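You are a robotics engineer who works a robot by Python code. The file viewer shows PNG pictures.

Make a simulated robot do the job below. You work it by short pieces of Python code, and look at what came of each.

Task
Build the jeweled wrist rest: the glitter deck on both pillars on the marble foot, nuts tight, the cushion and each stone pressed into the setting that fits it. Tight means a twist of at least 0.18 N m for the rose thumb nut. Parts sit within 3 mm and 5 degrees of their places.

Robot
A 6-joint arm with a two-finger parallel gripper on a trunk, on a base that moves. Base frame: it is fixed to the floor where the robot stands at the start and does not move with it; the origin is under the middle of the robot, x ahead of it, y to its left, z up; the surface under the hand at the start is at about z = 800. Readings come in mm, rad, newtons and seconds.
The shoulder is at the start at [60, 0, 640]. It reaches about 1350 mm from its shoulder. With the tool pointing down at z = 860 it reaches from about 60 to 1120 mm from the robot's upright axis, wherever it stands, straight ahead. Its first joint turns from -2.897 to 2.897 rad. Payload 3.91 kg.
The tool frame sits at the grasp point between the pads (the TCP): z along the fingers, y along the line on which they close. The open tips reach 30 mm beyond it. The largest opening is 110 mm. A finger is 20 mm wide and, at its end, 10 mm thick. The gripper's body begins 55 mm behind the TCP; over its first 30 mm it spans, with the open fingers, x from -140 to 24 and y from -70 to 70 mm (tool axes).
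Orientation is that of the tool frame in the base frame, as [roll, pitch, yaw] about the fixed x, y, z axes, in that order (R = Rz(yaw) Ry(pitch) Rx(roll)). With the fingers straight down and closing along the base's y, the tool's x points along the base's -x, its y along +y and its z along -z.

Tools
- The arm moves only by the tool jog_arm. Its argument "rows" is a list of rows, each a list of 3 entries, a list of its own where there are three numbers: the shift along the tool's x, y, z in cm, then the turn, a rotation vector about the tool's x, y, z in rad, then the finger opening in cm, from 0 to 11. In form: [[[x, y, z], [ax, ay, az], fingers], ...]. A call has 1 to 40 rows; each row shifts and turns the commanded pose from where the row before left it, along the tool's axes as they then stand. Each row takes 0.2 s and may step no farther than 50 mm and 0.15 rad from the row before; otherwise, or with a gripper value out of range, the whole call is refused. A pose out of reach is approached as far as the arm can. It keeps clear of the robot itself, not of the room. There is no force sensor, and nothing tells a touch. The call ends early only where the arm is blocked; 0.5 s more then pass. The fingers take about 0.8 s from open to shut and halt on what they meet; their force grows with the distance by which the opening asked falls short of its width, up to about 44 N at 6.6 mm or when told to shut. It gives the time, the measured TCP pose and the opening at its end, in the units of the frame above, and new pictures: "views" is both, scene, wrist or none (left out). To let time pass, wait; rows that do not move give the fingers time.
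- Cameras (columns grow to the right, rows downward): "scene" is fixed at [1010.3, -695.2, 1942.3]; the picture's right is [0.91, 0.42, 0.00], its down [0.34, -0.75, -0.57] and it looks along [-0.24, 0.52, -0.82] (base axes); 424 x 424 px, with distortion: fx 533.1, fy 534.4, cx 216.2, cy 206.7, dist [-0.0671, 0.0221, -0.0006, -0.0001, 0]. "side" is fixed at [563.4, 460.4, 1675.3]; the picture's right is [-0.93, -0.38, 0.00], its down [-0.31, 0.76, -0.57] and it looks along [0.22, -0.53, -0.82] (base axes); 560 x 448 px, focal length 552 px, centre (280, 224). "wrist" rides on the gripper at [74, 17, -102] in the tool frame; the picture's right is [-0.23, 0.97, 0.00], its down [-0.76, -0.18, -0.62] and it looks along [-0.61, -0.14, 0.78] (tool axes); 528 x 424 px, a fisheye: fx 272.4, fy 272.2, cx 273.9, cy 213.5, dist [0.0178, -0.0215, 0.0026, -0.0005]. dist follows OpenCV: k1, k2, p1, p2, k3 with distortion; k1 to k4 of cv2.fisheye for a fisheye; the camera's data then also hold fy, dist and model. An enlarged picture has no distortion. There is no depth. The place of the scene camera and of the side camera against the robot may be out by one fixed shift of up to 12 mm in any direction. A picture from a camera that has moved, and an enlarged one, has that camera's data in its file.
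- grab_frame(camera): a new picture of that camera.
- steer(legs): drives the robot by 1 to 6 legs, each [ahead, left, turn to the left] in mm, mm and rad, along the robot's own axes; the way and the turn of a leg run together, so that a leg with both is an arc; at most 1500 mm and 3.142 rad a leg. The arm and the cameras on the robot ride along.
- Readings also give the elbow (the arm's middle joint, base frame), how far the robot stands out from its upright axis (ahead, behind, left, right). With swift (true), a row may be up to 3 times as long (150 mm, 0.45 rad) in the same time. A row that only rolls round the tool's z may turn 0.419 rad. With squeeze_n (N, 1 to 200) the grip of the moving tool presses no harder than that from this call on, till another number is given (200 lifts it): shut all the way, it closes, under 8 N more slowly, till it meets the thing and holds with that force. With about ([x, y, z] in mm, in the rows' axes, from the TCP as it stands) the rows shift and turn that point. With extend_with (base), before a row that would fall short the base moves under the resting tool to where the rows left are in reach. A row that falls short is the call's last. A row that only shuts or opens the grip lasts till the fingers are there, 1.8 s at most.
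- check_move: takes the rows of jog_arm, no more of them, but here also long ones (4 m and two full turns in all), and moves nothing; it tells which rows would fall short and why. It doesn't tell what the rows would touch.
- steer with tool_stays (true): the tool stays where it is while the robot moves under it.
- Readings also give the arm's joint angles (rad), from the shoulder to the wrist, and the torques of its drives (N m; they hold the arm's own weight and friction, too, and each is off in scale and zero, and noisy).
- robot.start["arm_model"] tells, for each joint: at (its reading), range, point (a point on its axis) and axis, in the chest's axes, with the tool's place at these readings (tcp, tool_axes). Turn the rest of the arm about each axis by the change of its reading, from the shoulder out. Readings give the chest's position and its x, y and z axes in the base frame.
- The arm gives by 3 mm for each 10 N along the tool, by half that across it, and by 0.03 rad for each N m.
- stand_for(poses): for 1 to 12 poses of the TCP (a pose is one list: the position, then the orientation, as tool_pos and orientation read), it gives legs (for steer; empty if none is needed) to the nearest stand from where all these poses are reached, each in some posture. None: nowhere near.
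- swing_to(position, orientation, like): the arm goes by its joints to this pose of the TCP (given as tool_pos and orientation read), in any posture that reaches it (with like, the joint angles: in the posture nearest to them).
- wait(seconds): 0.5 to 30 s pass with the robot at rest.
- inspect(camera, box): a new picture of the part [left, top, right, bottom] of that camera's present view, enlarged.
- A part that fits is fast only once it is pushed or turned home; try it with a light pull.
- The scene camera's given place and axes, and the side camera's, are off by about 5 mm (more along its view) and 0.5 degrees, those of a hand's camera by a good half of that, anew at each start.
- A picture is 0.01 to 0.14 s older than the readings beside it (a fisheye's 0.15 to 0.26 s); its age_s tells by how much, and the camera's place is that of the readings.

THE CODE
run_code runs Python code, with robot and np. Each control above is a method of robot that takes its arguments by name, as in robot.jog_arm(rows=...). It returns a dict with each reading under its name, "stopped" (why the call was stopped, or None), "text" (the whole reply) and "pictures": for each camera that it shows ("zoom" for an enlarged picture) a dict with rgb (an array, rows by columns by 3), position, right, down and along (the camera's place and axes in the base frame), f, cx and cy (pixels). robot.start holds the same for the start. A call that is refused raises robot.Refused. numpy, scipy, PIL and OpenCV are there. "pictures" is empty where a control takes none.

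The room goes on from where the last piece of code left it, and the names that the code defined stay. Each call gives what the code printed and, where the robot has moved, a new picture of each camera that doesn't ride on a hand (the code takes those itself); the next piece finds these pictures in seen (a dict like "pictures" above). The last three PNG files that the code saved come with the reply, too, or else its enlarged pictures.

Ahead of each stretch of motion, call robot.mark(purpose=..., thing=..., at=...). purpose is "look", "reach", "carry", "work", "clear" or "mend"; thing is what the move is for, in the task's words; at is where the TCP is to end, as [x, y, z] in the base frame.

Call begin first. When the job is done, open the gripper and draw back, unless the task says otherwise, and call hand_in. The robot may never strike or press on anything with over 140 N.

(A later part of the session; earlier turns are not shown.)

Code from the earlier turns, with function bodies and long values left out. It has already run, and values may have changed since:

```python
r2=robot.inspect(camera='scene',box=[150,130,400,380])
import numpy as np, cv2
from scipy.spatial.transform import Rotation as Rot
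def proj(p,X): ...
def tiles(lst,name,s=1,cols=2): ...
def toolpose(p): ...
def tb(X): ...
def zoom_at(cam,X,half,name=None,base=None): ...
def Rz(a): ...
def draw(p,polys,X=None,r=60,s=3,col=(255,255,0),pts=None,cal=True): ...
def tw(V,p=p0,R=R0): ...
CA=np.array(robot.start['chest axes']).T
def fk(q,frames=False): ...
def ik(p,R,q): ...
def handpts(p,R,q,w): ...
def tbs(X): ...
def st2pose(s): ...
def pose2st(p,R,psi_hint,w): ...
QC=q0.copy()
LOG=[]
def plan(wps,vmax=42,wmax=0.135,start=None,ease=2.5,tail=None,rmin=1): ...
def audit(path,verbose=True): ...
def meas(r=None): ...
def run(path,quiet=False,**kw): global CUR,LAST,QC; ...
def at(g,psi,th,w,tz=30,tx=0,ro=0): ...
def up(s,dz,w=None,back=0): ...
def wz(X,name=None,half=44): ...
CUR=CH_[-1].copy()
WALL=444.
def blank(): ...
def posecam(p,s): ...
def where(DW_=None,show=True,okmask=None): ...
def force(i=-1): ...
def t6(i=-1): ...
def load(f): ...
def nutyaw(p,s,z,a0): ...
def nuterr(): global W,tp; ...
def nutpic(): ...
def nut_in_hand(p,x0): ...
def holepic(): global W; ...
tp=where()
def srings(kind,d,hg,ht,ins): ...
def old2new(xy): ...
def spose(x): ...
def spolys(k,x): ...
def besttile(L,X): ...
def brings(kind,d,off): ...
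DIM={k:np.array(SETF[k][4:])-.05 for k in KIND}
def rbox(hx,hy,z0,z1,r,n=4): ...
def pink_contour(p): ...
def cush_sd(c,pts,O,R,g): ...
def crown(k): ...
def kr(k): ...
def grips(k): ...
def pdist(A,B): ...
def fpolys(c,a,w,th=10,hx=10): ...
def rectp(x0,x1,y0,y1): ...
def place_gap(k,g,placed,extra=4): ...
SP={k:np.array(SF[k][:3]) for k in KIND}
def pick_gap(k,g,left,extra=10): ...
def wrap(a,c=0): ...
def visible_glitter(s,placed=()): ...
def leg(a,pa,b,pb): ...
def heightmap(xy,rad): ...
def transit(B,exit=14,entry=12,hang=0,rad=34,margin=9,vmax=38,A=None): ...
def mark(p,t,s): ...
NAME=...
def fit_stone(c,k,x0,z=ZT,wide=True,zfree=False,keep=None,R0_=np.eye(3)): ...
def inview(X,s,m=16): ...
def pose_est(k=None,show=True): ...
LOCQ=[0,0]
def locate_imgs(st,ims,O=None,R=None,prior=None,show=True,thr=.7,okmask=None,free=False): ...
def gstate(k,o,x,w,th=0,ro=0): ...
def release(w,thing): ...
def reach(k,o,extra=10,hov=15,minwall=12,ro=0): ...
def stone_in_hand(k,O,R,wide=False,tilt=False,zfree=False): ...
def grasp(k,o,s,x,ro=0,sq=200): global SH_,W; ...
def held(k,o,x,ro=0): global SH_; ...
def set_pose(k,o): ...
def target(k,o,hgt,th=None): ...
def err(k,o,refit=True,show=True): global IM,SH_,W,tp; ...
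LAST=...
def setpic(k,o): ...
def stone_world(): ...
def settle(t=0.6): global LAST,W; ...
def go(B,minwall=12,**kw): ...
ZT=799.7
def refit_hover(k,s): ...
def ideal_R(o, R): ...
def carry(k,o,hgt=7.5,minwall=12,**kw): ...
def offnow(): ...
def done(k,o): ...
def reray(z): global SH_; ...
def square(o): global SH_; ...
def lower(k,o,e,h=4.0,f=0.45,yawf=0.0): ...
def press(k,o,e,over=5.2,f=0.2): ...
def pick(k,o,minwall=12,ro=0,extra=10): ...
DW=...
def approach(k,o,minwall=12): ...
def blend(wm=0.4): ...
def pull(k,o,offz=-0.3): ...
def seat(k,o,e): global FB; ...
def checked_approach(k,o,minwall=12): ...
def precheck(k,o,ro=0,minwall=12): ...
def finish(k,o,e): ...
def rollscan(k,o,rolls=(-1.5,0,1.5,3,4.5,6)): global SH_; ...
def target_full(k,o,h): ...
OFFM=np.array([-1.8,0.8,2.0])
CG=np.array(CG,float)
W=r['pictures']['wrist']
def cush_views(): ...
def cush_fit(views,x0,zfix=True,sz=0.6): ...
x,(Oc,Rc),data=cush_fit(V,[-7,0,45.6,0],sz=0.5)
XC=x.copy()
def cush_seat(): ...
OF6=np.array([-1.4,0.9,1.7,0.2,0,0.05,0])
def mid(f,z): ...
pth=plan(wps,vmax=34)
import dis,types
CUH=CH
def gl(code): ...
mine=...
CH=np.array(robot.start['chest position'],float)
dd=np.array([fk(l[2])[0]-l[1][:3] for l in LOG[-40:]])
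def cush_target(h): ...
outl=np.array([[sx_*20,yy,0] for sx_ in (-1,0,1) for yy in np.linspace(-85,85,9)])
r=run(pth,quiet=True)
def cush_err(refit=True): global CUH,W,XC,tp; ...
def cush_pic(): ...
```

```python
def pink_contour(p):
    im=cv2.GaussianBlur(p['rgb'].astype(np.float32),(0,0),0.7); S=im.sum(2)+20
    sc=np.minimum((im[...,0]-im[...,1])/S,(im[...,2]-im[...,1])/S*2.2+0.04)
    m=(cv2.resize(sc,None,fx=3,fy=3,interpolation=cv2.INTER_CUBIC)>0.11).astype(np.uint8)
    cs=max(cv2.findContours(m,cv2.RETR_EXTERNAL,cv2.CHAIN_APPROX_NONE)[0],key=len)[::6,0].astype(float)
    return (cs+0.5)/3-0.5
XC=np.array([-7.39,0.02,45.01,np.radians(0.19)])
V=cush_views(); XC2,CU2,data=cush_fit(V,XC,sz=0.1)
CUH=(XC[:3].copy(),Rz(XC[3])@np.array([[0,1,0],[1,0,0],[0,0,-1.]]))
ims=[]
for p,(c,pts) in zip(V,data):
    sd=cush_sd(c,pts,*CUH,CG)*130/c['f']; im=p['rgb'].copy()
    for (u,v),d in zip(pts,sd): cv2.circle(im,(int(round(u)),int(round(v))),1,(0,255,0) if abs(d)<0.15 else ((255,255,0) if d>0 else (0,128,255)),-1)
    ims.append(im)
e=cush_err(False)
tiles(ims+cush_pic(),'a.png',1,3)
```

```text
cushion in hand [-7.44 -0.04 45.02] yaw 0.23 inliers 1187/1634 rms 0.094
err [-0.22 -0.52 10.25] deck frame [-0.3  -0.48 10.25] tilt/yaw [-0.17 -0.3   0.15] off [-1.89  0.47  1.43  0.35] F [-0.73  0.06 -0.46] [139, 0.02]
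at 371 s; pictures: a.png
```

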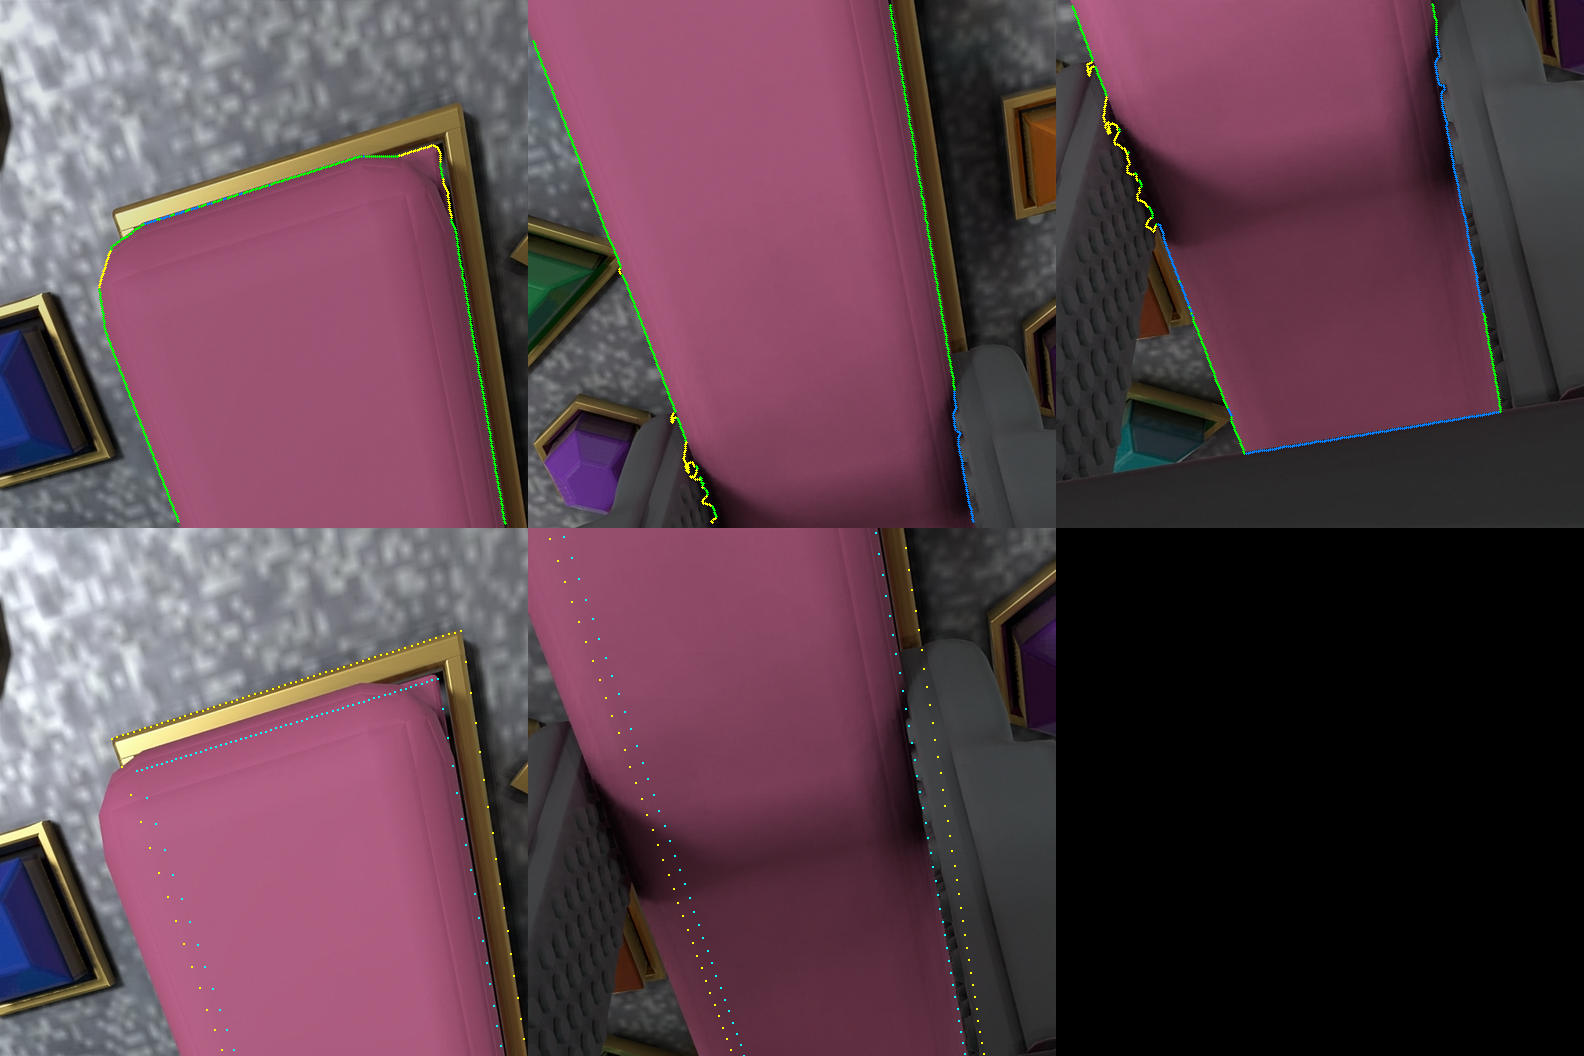

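```python
dv=(offnow()-np.array([-1.6,0.8,2.1]))*0.4
d=-(e[:3]-dv)+[0,0,4.3]
A=CUR.copy(); p1=A.copy(); p1[:2]+=d[:2]; p1[2]+=0.4*d[2]; p1[3]-=0.08; p2=p1.copy(); p2[2]=A[2]+d[2]
run(np.array([p1,p2]),quiet=True)
e=cush_err(False)
tiles(cush_pic(),'a.png',1.2,2)
```

```text
err [0.29 0.53 5.  ] deck frame [0.37 0.48 5.  ] tilt/yaw [-0.09 -0.18 -0.38] off [-1.31  1.1   2.41 -0.1 ] F [-1.12 -1.52 -0.57] [155, 0.01]
at 371 s; pictures: scene, side, a.png
```

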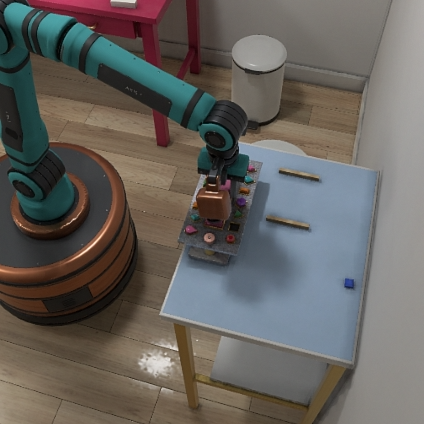

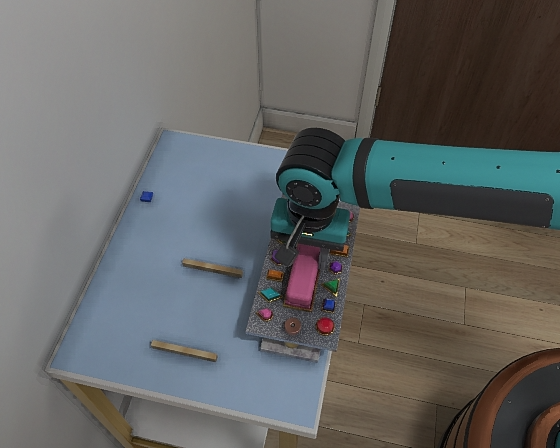

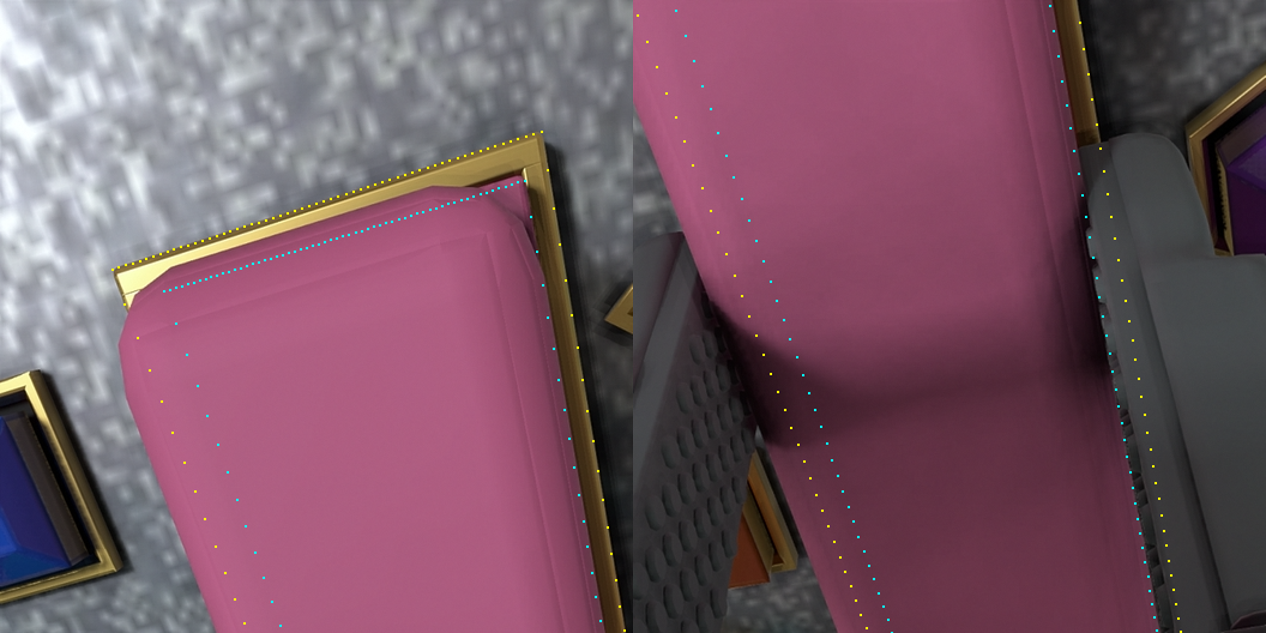

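```python
A=CUR.copy(); p1=A.copy(); p1[:2]+=[-0.25,-0.45]; p1[2]-=1.2; p1[3]+=0.25; p2=p1.copy(); p2[2]=A[2]-5.2
run(np.array([p1,p2]),quiet=True)
e=cush_err(False)
tiles(cush_pic(),'a.png',1.2,2)
```

```text
err [-0.    0.21  1.64] deck frame [0.03 0.2  1.64] tilt/yaw [-0.1  -0.07 -0.02] off [-1.31  1.24  4.24  0.01] F [1.2 0.2 6.7] [164, 0.01]
at 372 s; pictures: scene, side, a.png
```

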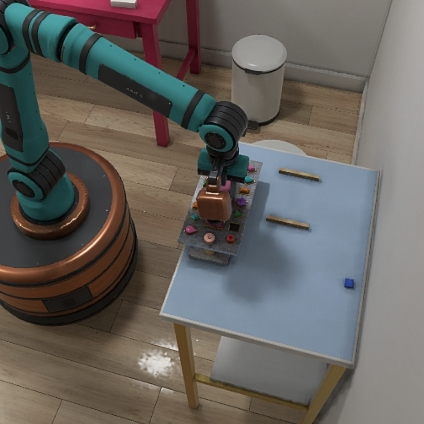

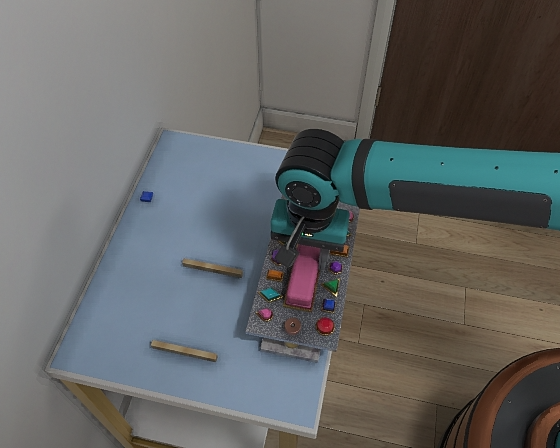

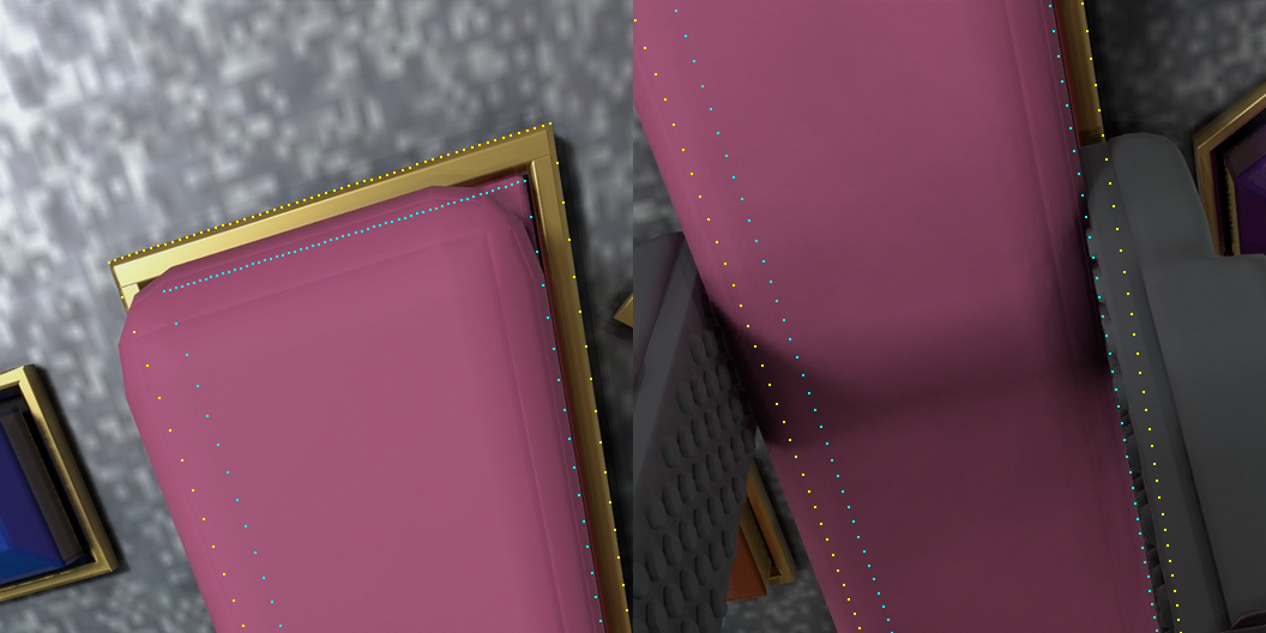

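```python
mark('work','cushion',cush_target(0))
A=CUR.copy(); p1=A.copy(); p1[2]-=3.8; p1[0]+=0.2; p2=A.copy(); p2[2]-=7.5; p2[0]+=0.5
run(np.array([p1,p2]),quiet=True)
e=cush_err(False); XC2,_,_=cush_fit(cush_views(),XC,sz=0.1)
tiles(cush_pic(),'a.png',1.2,2)
```

```text
err [-0.05 -0.12  0.84] deck frame [-0.07 -0.11  0.84] tilt/yaw [-0.16  0.17 -0.01] off [-1.69  0.99 10.94  0.02] F [ 1.44 -0.19 22.58] [156, 0.01]
cushion in hand [-7.45 -0.   44.93] yaw 0.23 inliers 1163/1608 rms 0.088
at 373 s; pictures: scene, side, a.png
```

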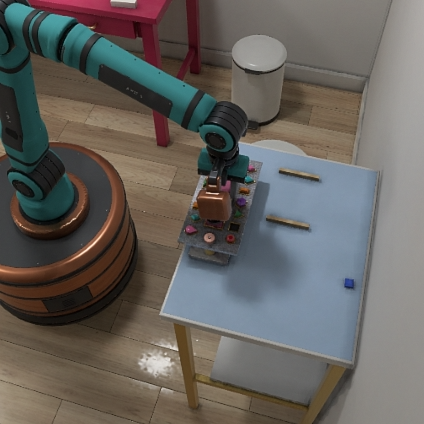

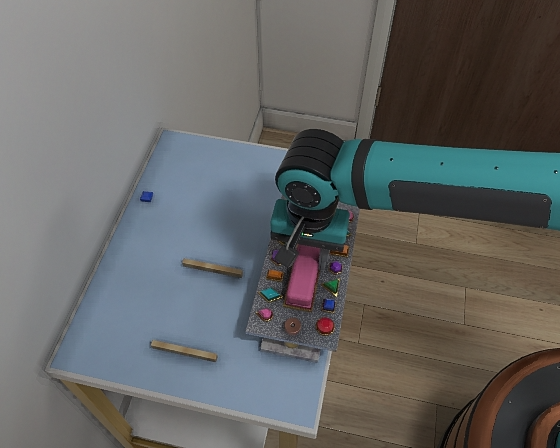

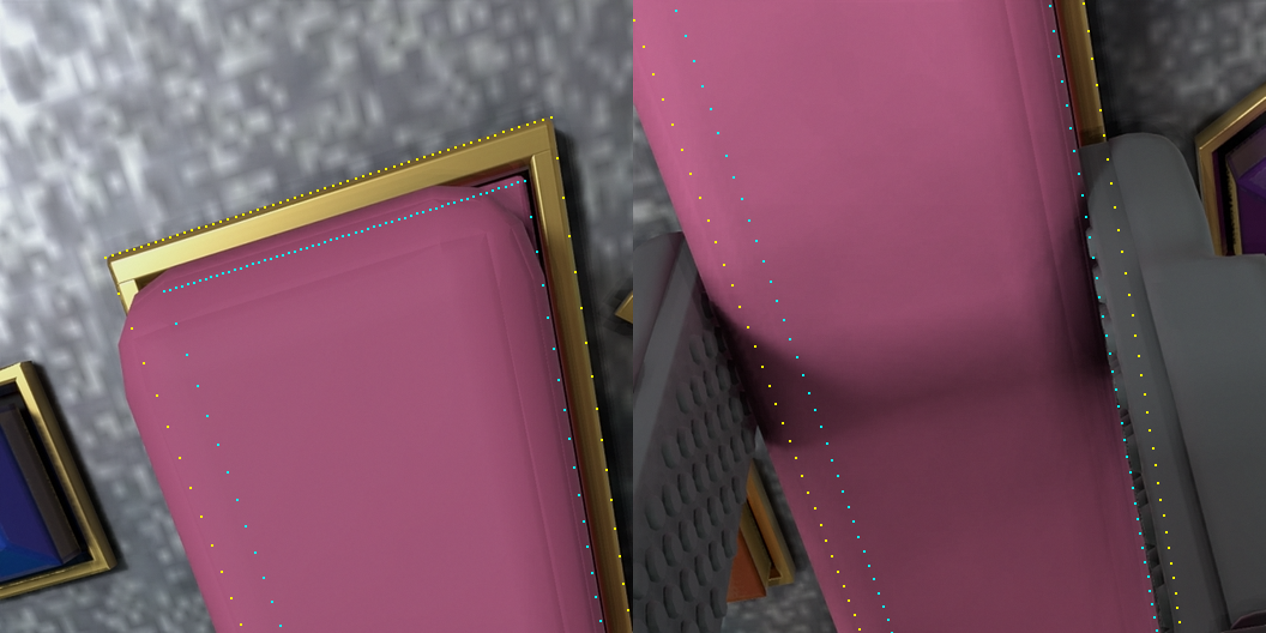

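```python
e0=e.copy(); dz=offnow()[2]+0.8
A=CUR.copy(); Pp=[]
for f_,g_ in ((0.55,0.8),(0.85,1),(1.0,1)):
    p=A.copy(); p[0]-=0.7*g_; p[2]+=dz*f_; Pp.append(p)
run(np.array(Pp),quiet=True)
e=cush_err(False); XC2,_,_=cush_fit(cush_views(),XC,sz=0.1); print('moved',e-e0)
tiles(cush_pic(),'a.png',1.0,2)
```

```text
err [-0.03 -0.12  0.85] deck frame [-0.05 -0.11  0.85] tilt/yaw [-0.13  0.23 -0.01] off [-0.92  0.98 -0.79  0.02] F [-8.44 -0.34 -3.16] [157, 0.01]
cushion in hand [-7.45 -0.03 44.94] yaw 0.22 inliers 1170/1599 rms 0.086
moved [ 0.02  0.    0.   -0.01]
at 374 s; pictures: scene, side, a.png
```

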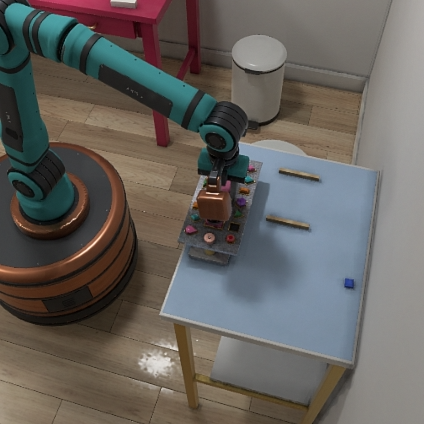

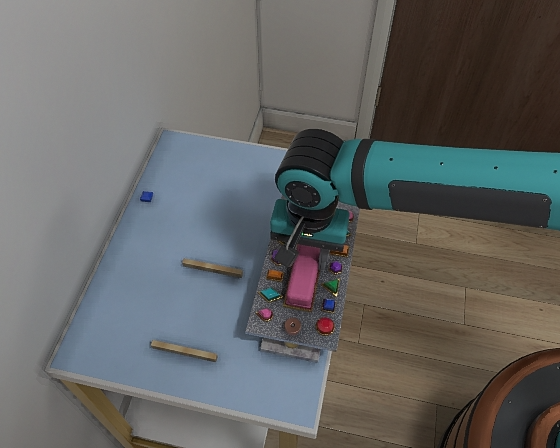

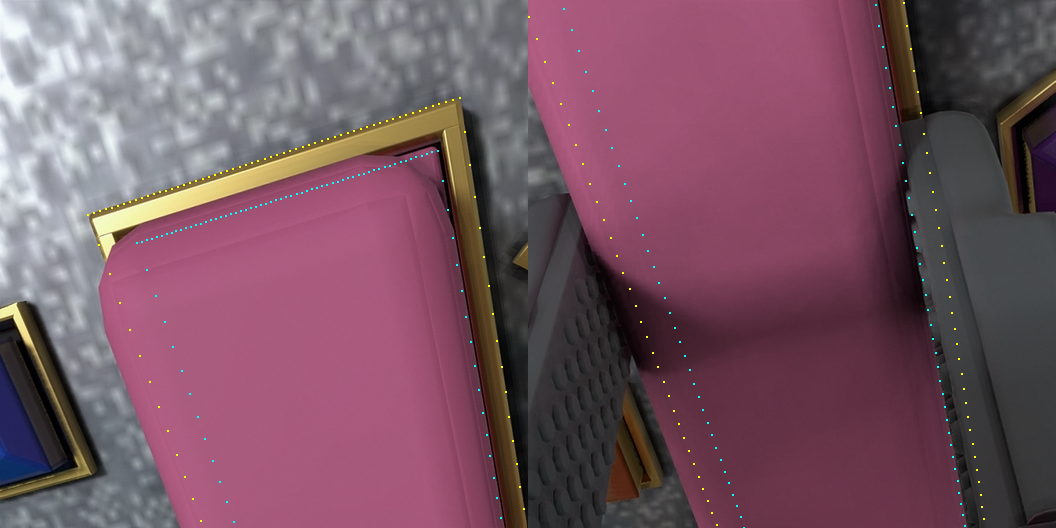

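```python
k='sqL'; print(SP[k], DIM[k], tb(np.r_[SP[k][:2],ZT]))
psiL=np.degrees(SP[k][2])-180
hdL=np.array([np.cos(np.radians(psiL)),np.sin(np.radians(psiL))])
for th in (-26,22,24,26,28,30):
    G=at(np.r_[SP[k][:2]+2*hdL,ZT+4.3],psiL,th,30,tx=-10)
    O_,R_=st2pose(G)
    pth=np.array([CUR+(G-CUR)*f_ for f_ in (0.3,0.6,1.0)])
    print(th,G,'corners z',[(O_+R_@np.array([tx_,0,30]))[2]-ZT for tx_ in (-10,10)],audit(pth,False)[-1])
print(robot.start['arm_model'][-1] if isinstance(robot.start['arm_model'],list) else robot.start['arm_model'].keys())
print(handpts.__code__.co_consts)
blank()
```

```text
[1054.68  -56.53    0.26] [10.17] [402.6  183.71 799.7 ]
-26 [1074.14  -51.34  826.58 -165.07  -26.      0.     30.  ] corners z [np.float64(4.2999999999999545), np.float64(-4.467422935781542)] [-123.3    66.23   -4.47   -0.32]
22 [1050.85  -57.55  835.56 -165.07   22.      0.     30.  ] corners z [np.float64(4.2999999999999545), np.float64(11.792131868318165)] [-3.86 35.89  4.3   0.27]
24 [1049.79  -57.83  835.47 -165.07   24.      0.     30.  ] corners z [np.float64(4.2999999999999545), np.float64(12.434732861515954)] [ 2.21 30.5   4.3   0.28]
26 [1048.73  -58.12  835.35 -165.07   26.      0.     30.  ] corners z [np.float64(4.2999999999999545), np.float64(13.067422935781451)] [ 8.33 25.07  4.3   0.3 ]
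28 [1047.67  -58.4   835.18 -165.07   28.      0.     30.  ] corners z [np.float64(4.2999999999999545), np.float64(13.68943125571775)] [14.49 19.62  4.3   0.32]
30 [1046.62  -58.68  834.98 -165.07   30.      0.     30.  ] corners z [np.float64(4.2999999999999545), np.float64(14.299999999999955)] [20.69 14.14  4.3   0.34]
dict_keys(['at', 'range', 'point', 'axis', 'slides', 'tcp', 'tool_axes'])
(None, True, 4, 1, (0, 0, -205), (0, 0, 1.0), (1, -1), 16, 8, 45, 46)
at 374 s; pictures: a.png
```

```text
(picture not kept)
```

```python
CUSH_ON=True
THL=27.0
def obst(Pw):
    D=(Pw-DW[0])@DW[1]; h=np.full(len(Pw),ZT)
    h[(Pw[:,0]>800)&(Pw[:,0]<950)&(Pw[:,1]>0)&(Pw[:,1]<260)]=ZT+22
    h[(np.abs(D[:,0])<82)&(np.abs(D[:,1])<160)]=DW[0][2]+15
    h[(np.abs(D[:,0])<28)&(np.abs(D[:,1])<93)]=DW[0][2]+34
    return h
def clearance(pth,start=None,sub=3):
    S=np.vstack([CUR if start is None else start,pth]); q=QC.copy(); rows=[]
    for i in range(1,len(S)):
        best=None
        for f_ in np.linspace(0,1,sub+1)[1:]:
            s_=S[i-1]+(S[i]-S[i-1])*f_; s_=s_.copy(); s_[:3]+=OFFM
            p_,R_=st2pose(s_); q=ik(p_,R_,q); b_,f2=handpts(p_,R_,q,s_[6])
            v=np.array([(b_[:,2]-obst(b_)).min(),(f2[:,2]-obst(f2)).min(),WALL-max(tbs(b_)[:,0].max(),tbs(f2)[:,0].max())])
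            best=v if best is None else np.minimum(best,v)
        rows.append(np.r_[S[i],best,q[-1]])
    return np.array(rows)
GL=at(np.r_[SP[k][:2]+2*hdL,ZT+4.3],psiL,THL,30,tx=-10)
HV=up(GL,0,back=16); HV[:3]-=np.array([-1.2,1.2,2.6]); HV[3]-=0.2; print(GL,HV)
A0=CUR.copy(); A0[6]=46
def mixs(fx,z,fa,fl,w):
    m=A0+(HV-A0)*fx; m[2]=z; m[3]=A0[3]+(HV[3]-A0[3])*fa; m[4]=HV[4]*fl; m[5]=0; m[6]=w; return m
wps=[mixs(0,A0[2]+22,0,0,46),mixs(0.1,A0[2]+36,0.12,0.05,44),mixs(0.4,A0[2]+30,0.5,0.4,36),mixs(0.68,A0[2]+5,0.82,0.8,30),mixs(0.9,HV[2]+27,0.98,0.99,30),HV]
pth=plan(wps,vmax=38,start=A0); print(len(pth))
np.set_printoptions(linewidth=160)
print(np.round(clearance(pth,A0),1)); audit(pth); blank()
```

```text
[1048.2   -58.26  835.27 -165.07   27.      0.     30.  ] [1042.38  -61.33  846.93 -165.27   27.      0.     30.  ]
16
[[ 699.6    7.6  919.   -80.2    0.    -0.    46.    72.8  -12.2  328.1    1.4]
 [ 706.7    6.2  938.7  -82.3    0.2    0.    45.6   85.8    0.8  320.9    1.4]
 [ 731.3    1.2  945.3  -89.6    1.2    0.    44.2  101.    16.1  295.2    1.6]
 [ 755.3   -3.6  944.9  -97.1    2.8    0.    42.4  104.    19.7  271.6    1.7]
 [ 778.3   -8.2  943.8 -104.5    4.9    0.    40.6  101.9   19.3  242.9    1.8]
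 [ 801.1  -12.8  942.3 -111.7    7.2    0.    38.7  101.1   35.6  216.2    1.9]
 [ 824.3  -17.5  940.5 -119.     9.5    0.    36.9   97.6   34.9  191.7    2. ]
 [ 848.2  -22.3  937.9 -126.2   12.     0.    35.1   88.6   89.6  169.1    2.1]
 [ 871.5  -27.   933.4 -133.3   14.8    0.    33.2   76.8   85.5  149.7    2.2]
 [ 895.3  -31.7  926.9 -140.4   17.7    0.    31.4   62.6   81.6  132.3    2.3]
 [ 921.8  -37.1  918.2 -147.5   20.6    0.    30.1   46.2   88.9  114.3    2.4]
 [ 953.9  -43.5  905.3 -154.6   23.4    0.    30.    32.7   76.1   92.3    2.5]
 [ 986.4  -50.1  887.7 -160.8   25.8    0.    30.    64.4   58.6   69.3    2.6]
 [1016.5  -56.1  868.2 -164.1   26.8    0.    30.    57.7   39.2   43.5    2.7]
 [1035.4  -59.9  853.4 -165.1   27.     0.    30.    42.6   24.5   25.9    2.7]
 [1042.4  -61.3  846.9 -165.3   27.     0.    30.    36.    18.    19.3    2.7]]
rows 16 min wall 18 body-z 34 tip-z 16.0 joint margin 0.31 q end [0.1  0.56 1.25 0.2  0.89 2.7 ]
at 374 s; pictures: a.png
```

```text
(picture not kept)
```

```python
release(51,'cushion')
A0=CUR.copy()
wps=[mixs(0.08,A0[2]+36,0.10,0.04,46),mixs(0.4,A0[2]+30,0.5,0.4,36),mixs(0.68,A0[2]+5,0.82,0.8,30),mixs(0.9,HV[2]+27,0.98,0.99,30),HV]
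S1=mixs(0,A0[2]+22,0,0,51)
pth=plan([S1]+wps,vmax=38,start=A0)
pth=pth[pth[:,2]>A0[2]+26] if False else pth
i0=np.argmax(np.hypot(*(pth[:,:2]-A0[:2]).T)>1.0)
pth=np.vstack([[mixs(0,A0[2]+9,0,0,51)],[S1],pth[i0:]])
C_=clearance(pth); print(np.round(C_[:4],1), C_[2:,7:10].min(0))
assert C_[3:,7:10].min()>10
mark('reach',NAME[k],GL)
r=run(pth,quiet=True); print(r['stopped']); settle()
print(meas()-CUR, force())
s=pose_est(k)
p=wz(np.r_[SP[k][:2],ZT+6]); c=posecam(p,s)
r1=fit_stone(c,k,SP[k],z=ZT,wide=True); r2=fit_stone(c,k,r1[0],z=ZT,wide=False,zfree=True); print(r1[0]-SP[k],r1[1],r2[0])
x=r1[0]
im=draw(c,[np.r_[x[:2],ZT]+np.array(q_)@Rz(x[2]).T for q_ in kr(k)],X=np.r_[x[:2],ZT+5],r=230,s=1.1,cal=False)
tiles([im,W['rgb']],'a.png',1.3,2)
```

```text
[[699.6   7.6 918.3 -80.2   0.    0.   51.   72.6 -12.4 328.    1.4]
 [699.6   7.6 931.3 -80.2   0.    0.   51.   83.   -2.  328.    1.4]
 [706.2   6.3 939.3 -82.3   0.2   0.   49.6  94.3   9.3 321.3   1.4]
 [729.9   1.5 945.3 -89.6   1.2   0.   45.6 101.4  16.5 296.6   1.6]] [32.72  9.27 19.32]
None
[-0.68  3.63  0.27  0.57 -0.01  0.32  0.4 ] [0.14 0.06 0.62]
pose by stones [('sqL', np.float64(1.3))] [-1.52  3.09  1.71  0.23 -0.03  0.14] dz 0.02 sdz 0.90 res 0.4
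Traceback (most recent call last):
  File "code189", line 16, in <module>
    r1=fit_stone(c,k,SP[k],z=ZT,wide=True); r2=fit_stone(c,k,r1[0],z=ZT,wide=False,zfree=True); print(r1[0]-SP[k],r1[1],r2[0])
                                                                                                      ~~~~~^~~~~~
ValueError: operands could not be broadcast together with shapes (4,) (3,)
at 379 s; pictures: scene, side, 2142_zoom.png, 2143_zoom.png
```

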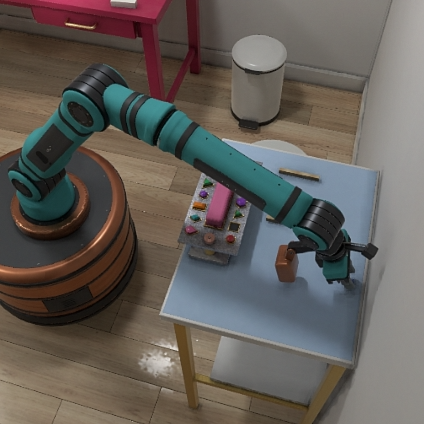

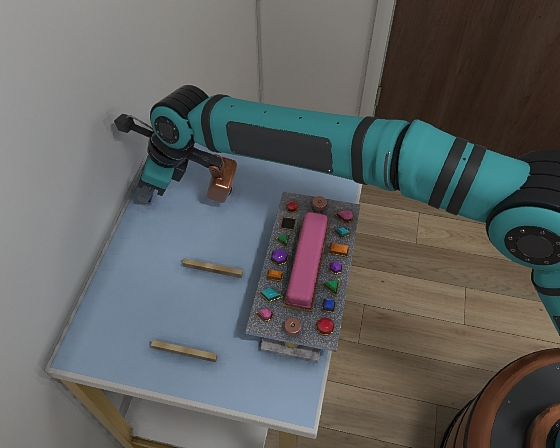

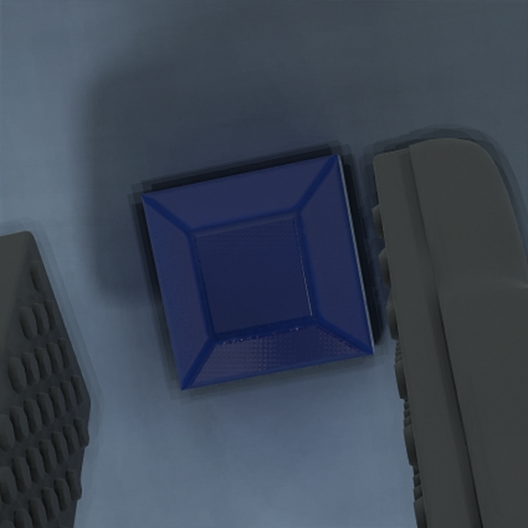

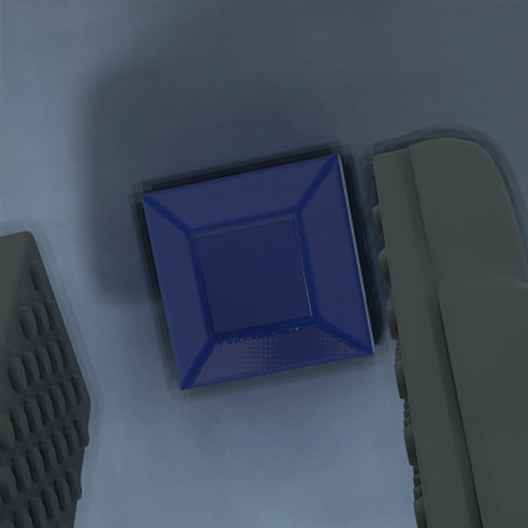

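```python
print(r1[0],r1[1],r2[0],r2[1]); x=r1[0][:3]
O_,R_=st2pose(s); w_=LAST['grip_width']/2
fp=[np.array([[-10,sg*w_,5],[-10,sg*w_,30],[10,sg*w_,30],[10,sg*w_,5]])@R_.T+O_ for sg in (1,-1)]
fo=[np.array([[-10,sg*(w_+10),20],[-10,sg*(w_+10),30],[10,sg*(w_+10),30],[10,sg*(w_+10),20]])@R_.T+O_ for sg in (1,-1)]
st_=[np.r_[SP[k][:2],ZT]+np.array(q_)@Rz(SP[k][2]).T for q_ in kr(k)]
Xc=np.r_[SP[k][:2]+6*hdL,ZT+16]
a=zoom_at('side',Xc,35); b=zoom_at('scene',Xc,37)
ia=draw(a,fp+fo+st_[:2],X=Xc,r=110,s=3.4); ib=draw(b,fp+fo+st_[:2],X=Xc,r=85,s=4.4)
ia0=draw(a,[],X=Xc,r=110,s=3.4); ib0=draw(b,[],X=Xc,r=85,s=4.4)
tiles([ia,ib,ia0,ib0],'a.png',1,2)
```

```text
[1054.69  -56.54    0.25  799.7 ] 1.3502131291277613 [1054.75  -56.62    0.25  801.27] 1.485868256160636
at 379 s; pictures: a.png
```

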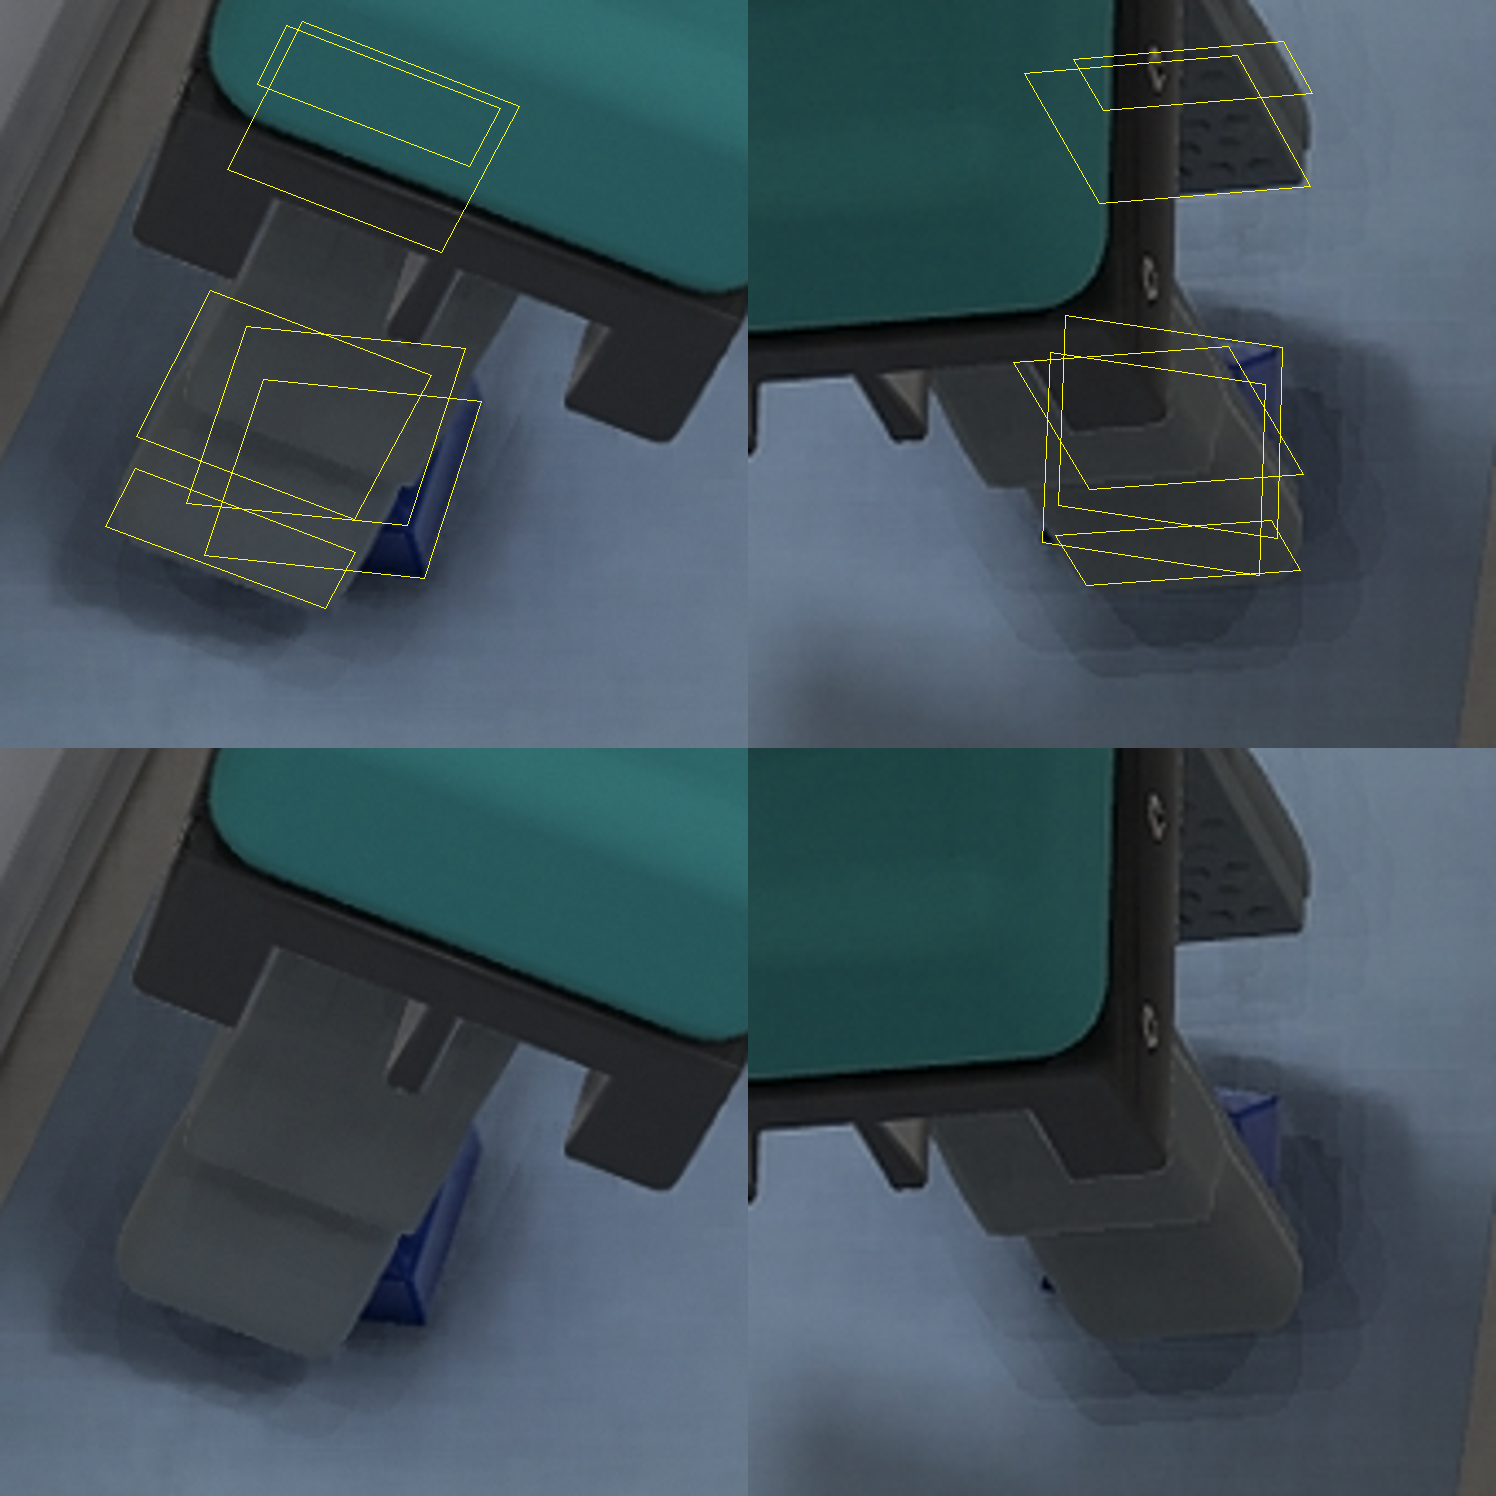

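```python
GL=at(np.r_[x[:2]+1.5*hdL,ZT+4.4],np.degrees(x[2])-180,THL,30,tx=-10)
Bc=GL.copy(); Bc[:3]-=np.array([-1.4,2.1,1.6]); Bc[3]-=0.2; Bc[5]=-0.08
w1=CUR+(Bc-CUR)*np.array([0.6,0.85,0.5,1,1,1,1])
r=run(plan([w1,Bc],vmax=9,ease=2),quiet=True,views='wrist'); W=r['pictures']['wrist']
print(meas()-CUR, force())
def finger_check():
    s=pose_est(k)
    c=posecam(wz(np.r_[SP[k][:2],ZT+6]),s)
    r1=fit_stone(c,k,SP[k],z=ZT,wide=True); r2=fit_stone(c,k,r1[0],z=ZT,wide=False,zfree=True); print(r1[0],r1[1],'size dz %.2f'%(r2[0][3]-ZT))
    O_,R_=st2pose(s); w_=LAST['grip_width']/2
    cn=O_+R_@np.array([-10,0,30.]); print('corner height %.2f'%(cn[2]-ZT),'along %.2f'%((cn[:2]-SP[k][:2])@hdL),'across %.2f'%((cn[:2]-SP[k][:2])@np.array([-hdL[1],hdL[0]])))
    fp=[np.array([[-10,sg*w_,5],[-10,sg*w_,30],[10,sg*w_,30],[10,sg*w_,5]])@R_.T+O_ for sg in (1,-1)]
    fo=[np.array([[-10,sg*(w_+10),20],[-10,sg*(w_+10),30],[10,sg*(w_+10),30],[10,sg*(w_+10),20]])@R_.T+O_ for sg in (1,-1)]
    Xc=np.r_[SP[k][:2],ZT+8]
    a=zoom_at('side',Xc,35); b=zoom_at('scene',Xc,37)
    return s,[draw(a,fp+fo+st_[:2],X=Xc,r=110,s=3.4),draw(b,fp+fo+st_[:2],X=Xc,r=85,s=4.4)]
s,ims=finger_check()
tiles(ims,'a.png',1,2)
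```

```text
[-0.98  3.08  1.33  0.69  0.1  -0.07  0.4 ] [0.34 0.19 0.01]
pose by stones [('sqL', np.float64(1.5))] [-1.58  1.82  1.66  0.24  0.01 -0.01] dz -0.00 sdz 0.90 res 0.3
[1054.69  -56.51    0.25  799.7 ] 1.4556979317313905 size dz 0.13
corner height 4.46 along 1.74 across 0.28
at 380 s; pictures: scene, side, a.png
```

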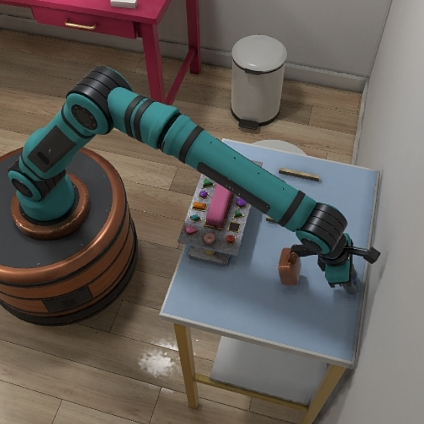

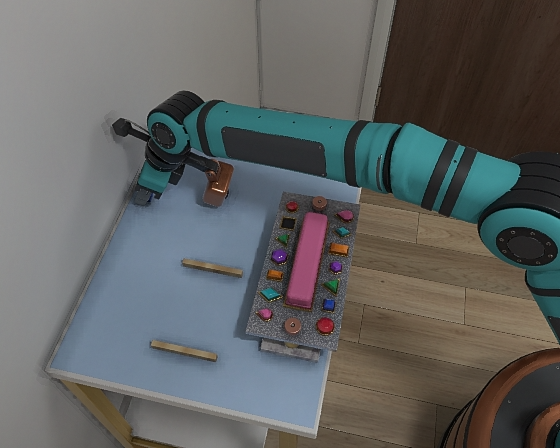

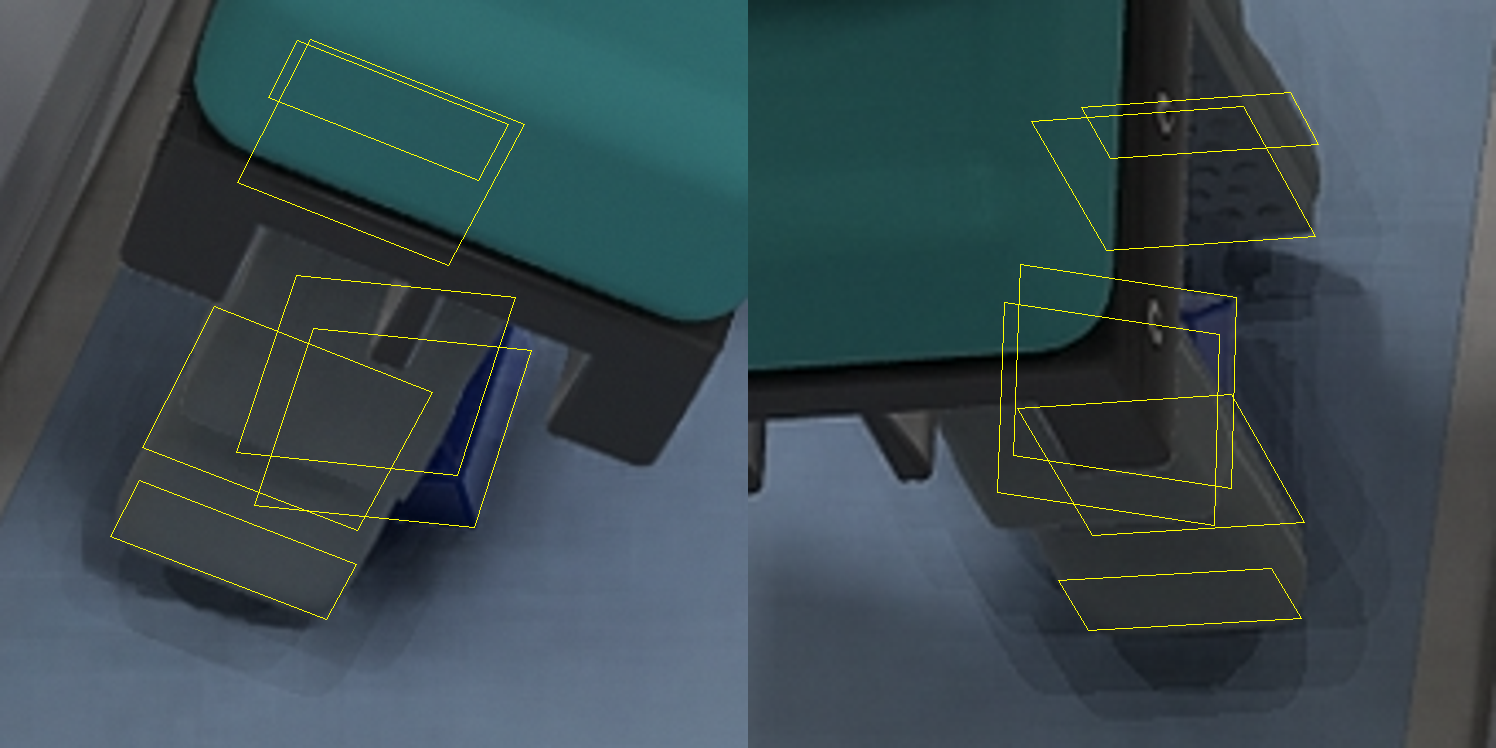

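```python
r=run(np.array([up(CUR,0,w=0)]),quiet=True,views='wrist',squeeze_n=200); W=r['pictures']['wrist']
print(r['grip_width'],force(),meas()-CUR)
O_,R_=st2pose(s)
Oh=R_.T@(np.r_[SP[k][:2],ZT+0.15]-O_); Oh[1]=0; Rh=R_.T@Rz(SP[k][2])
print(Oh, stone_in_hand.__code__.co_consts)
o={'g':(90.0,2*DIM[k][0],np.zeros(2)),'m':0}
r0=stone_in_hand(k,Oh,Rh); r3=stone_in_hand(k,r0[0],r0[1],tilt=True,zfree=True)
print(r0[0],r0[2],r0[3]); print(r3[0],r3[2],r3[3])
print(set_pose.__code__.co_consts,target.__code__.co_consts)
tiles([r0[4],r3[4],W['rgb']],'a.png',1.3,3)
```

```text
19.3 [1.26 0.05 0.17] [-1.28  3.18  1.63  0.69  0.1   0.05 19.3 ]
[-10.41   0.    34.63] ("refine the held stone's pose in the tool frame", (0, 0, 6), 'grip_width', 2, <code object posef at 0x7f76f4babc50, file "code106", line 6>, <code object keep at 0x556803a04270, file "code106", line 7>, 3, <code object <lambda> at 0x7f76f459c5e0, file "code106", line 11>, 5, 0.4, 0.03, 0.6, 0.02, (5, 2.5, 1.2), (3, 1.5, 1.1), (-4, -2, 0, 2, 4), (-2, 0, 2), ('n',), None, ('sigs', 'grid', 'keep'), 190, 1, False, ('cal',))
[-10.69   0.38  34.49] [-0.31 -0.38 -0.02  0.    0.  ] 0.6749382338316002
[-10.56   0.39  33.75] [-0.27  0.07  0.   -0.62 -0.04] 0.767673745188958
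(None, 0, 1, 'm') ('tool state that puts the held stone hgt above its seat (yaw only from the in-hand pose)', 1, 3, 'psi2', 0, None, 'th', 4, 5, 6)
at 380 s; pictures: scene, side
```

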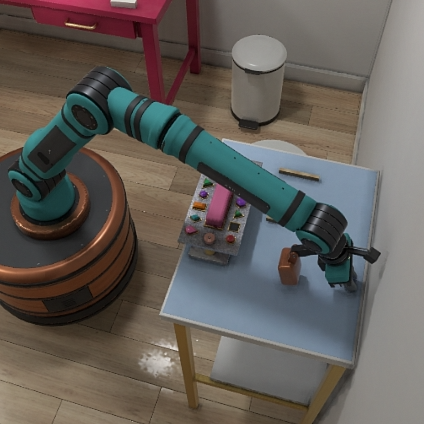

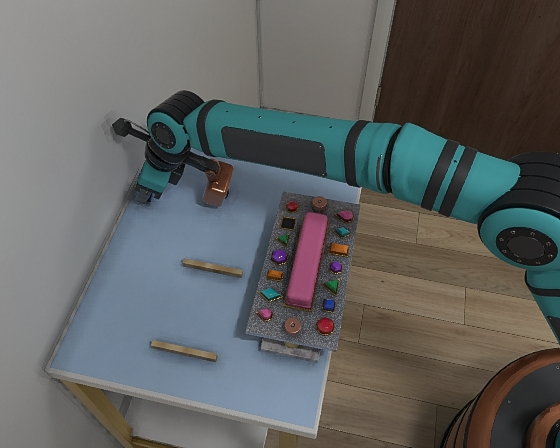

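```python
r0=stone_in_hand(k,Oh,Rh); rw=stone_in_hand(k,Oh,Rh,wide=True)
print(r0[0],r0[2],r0[3]); print(rw[0],rw[2],rw[3])
pz=wz(tw(Oh+[0,0,-5],*toolpose(W))) if False else None
tiles([r0[4],rw[4],W['rgb']],'b.png',1.4,3)
```

```text
[-10.69   0.39  34.49] [-0.31 -0.39 -0.02  0.    0.  ] 0.6966550027547046
[-10.68   0.38  34.49] [-0.31 -0.37 -0.02  0.    0.  ] 0.7134195499594543
at 380 s; pictures: none, as the robot has not moved
```

```python
import os,time
print(os.getcwd(), len(os.listdir('.')))
for f_ in ('a.png','b.png'):
    print(f_, os.path.exists(f_) and (os.path.getsize(f_), time.time()-os.path.getmtime(f_)))
print(sorted(os.listdir('.'))[:20])
```

```text
/workdir/runs/start0 11
a.png (820527, 23.031403303146362)
b.png (903489, 9.799501180648804)
['.link', '.mark', '.new', '.shown', 'a.png', 'b.png', 'c.png', 'lib.py', 'now.json', 'pics', 'printed.txt']
at 380 s; pictures: none, as the robot has not moved
```

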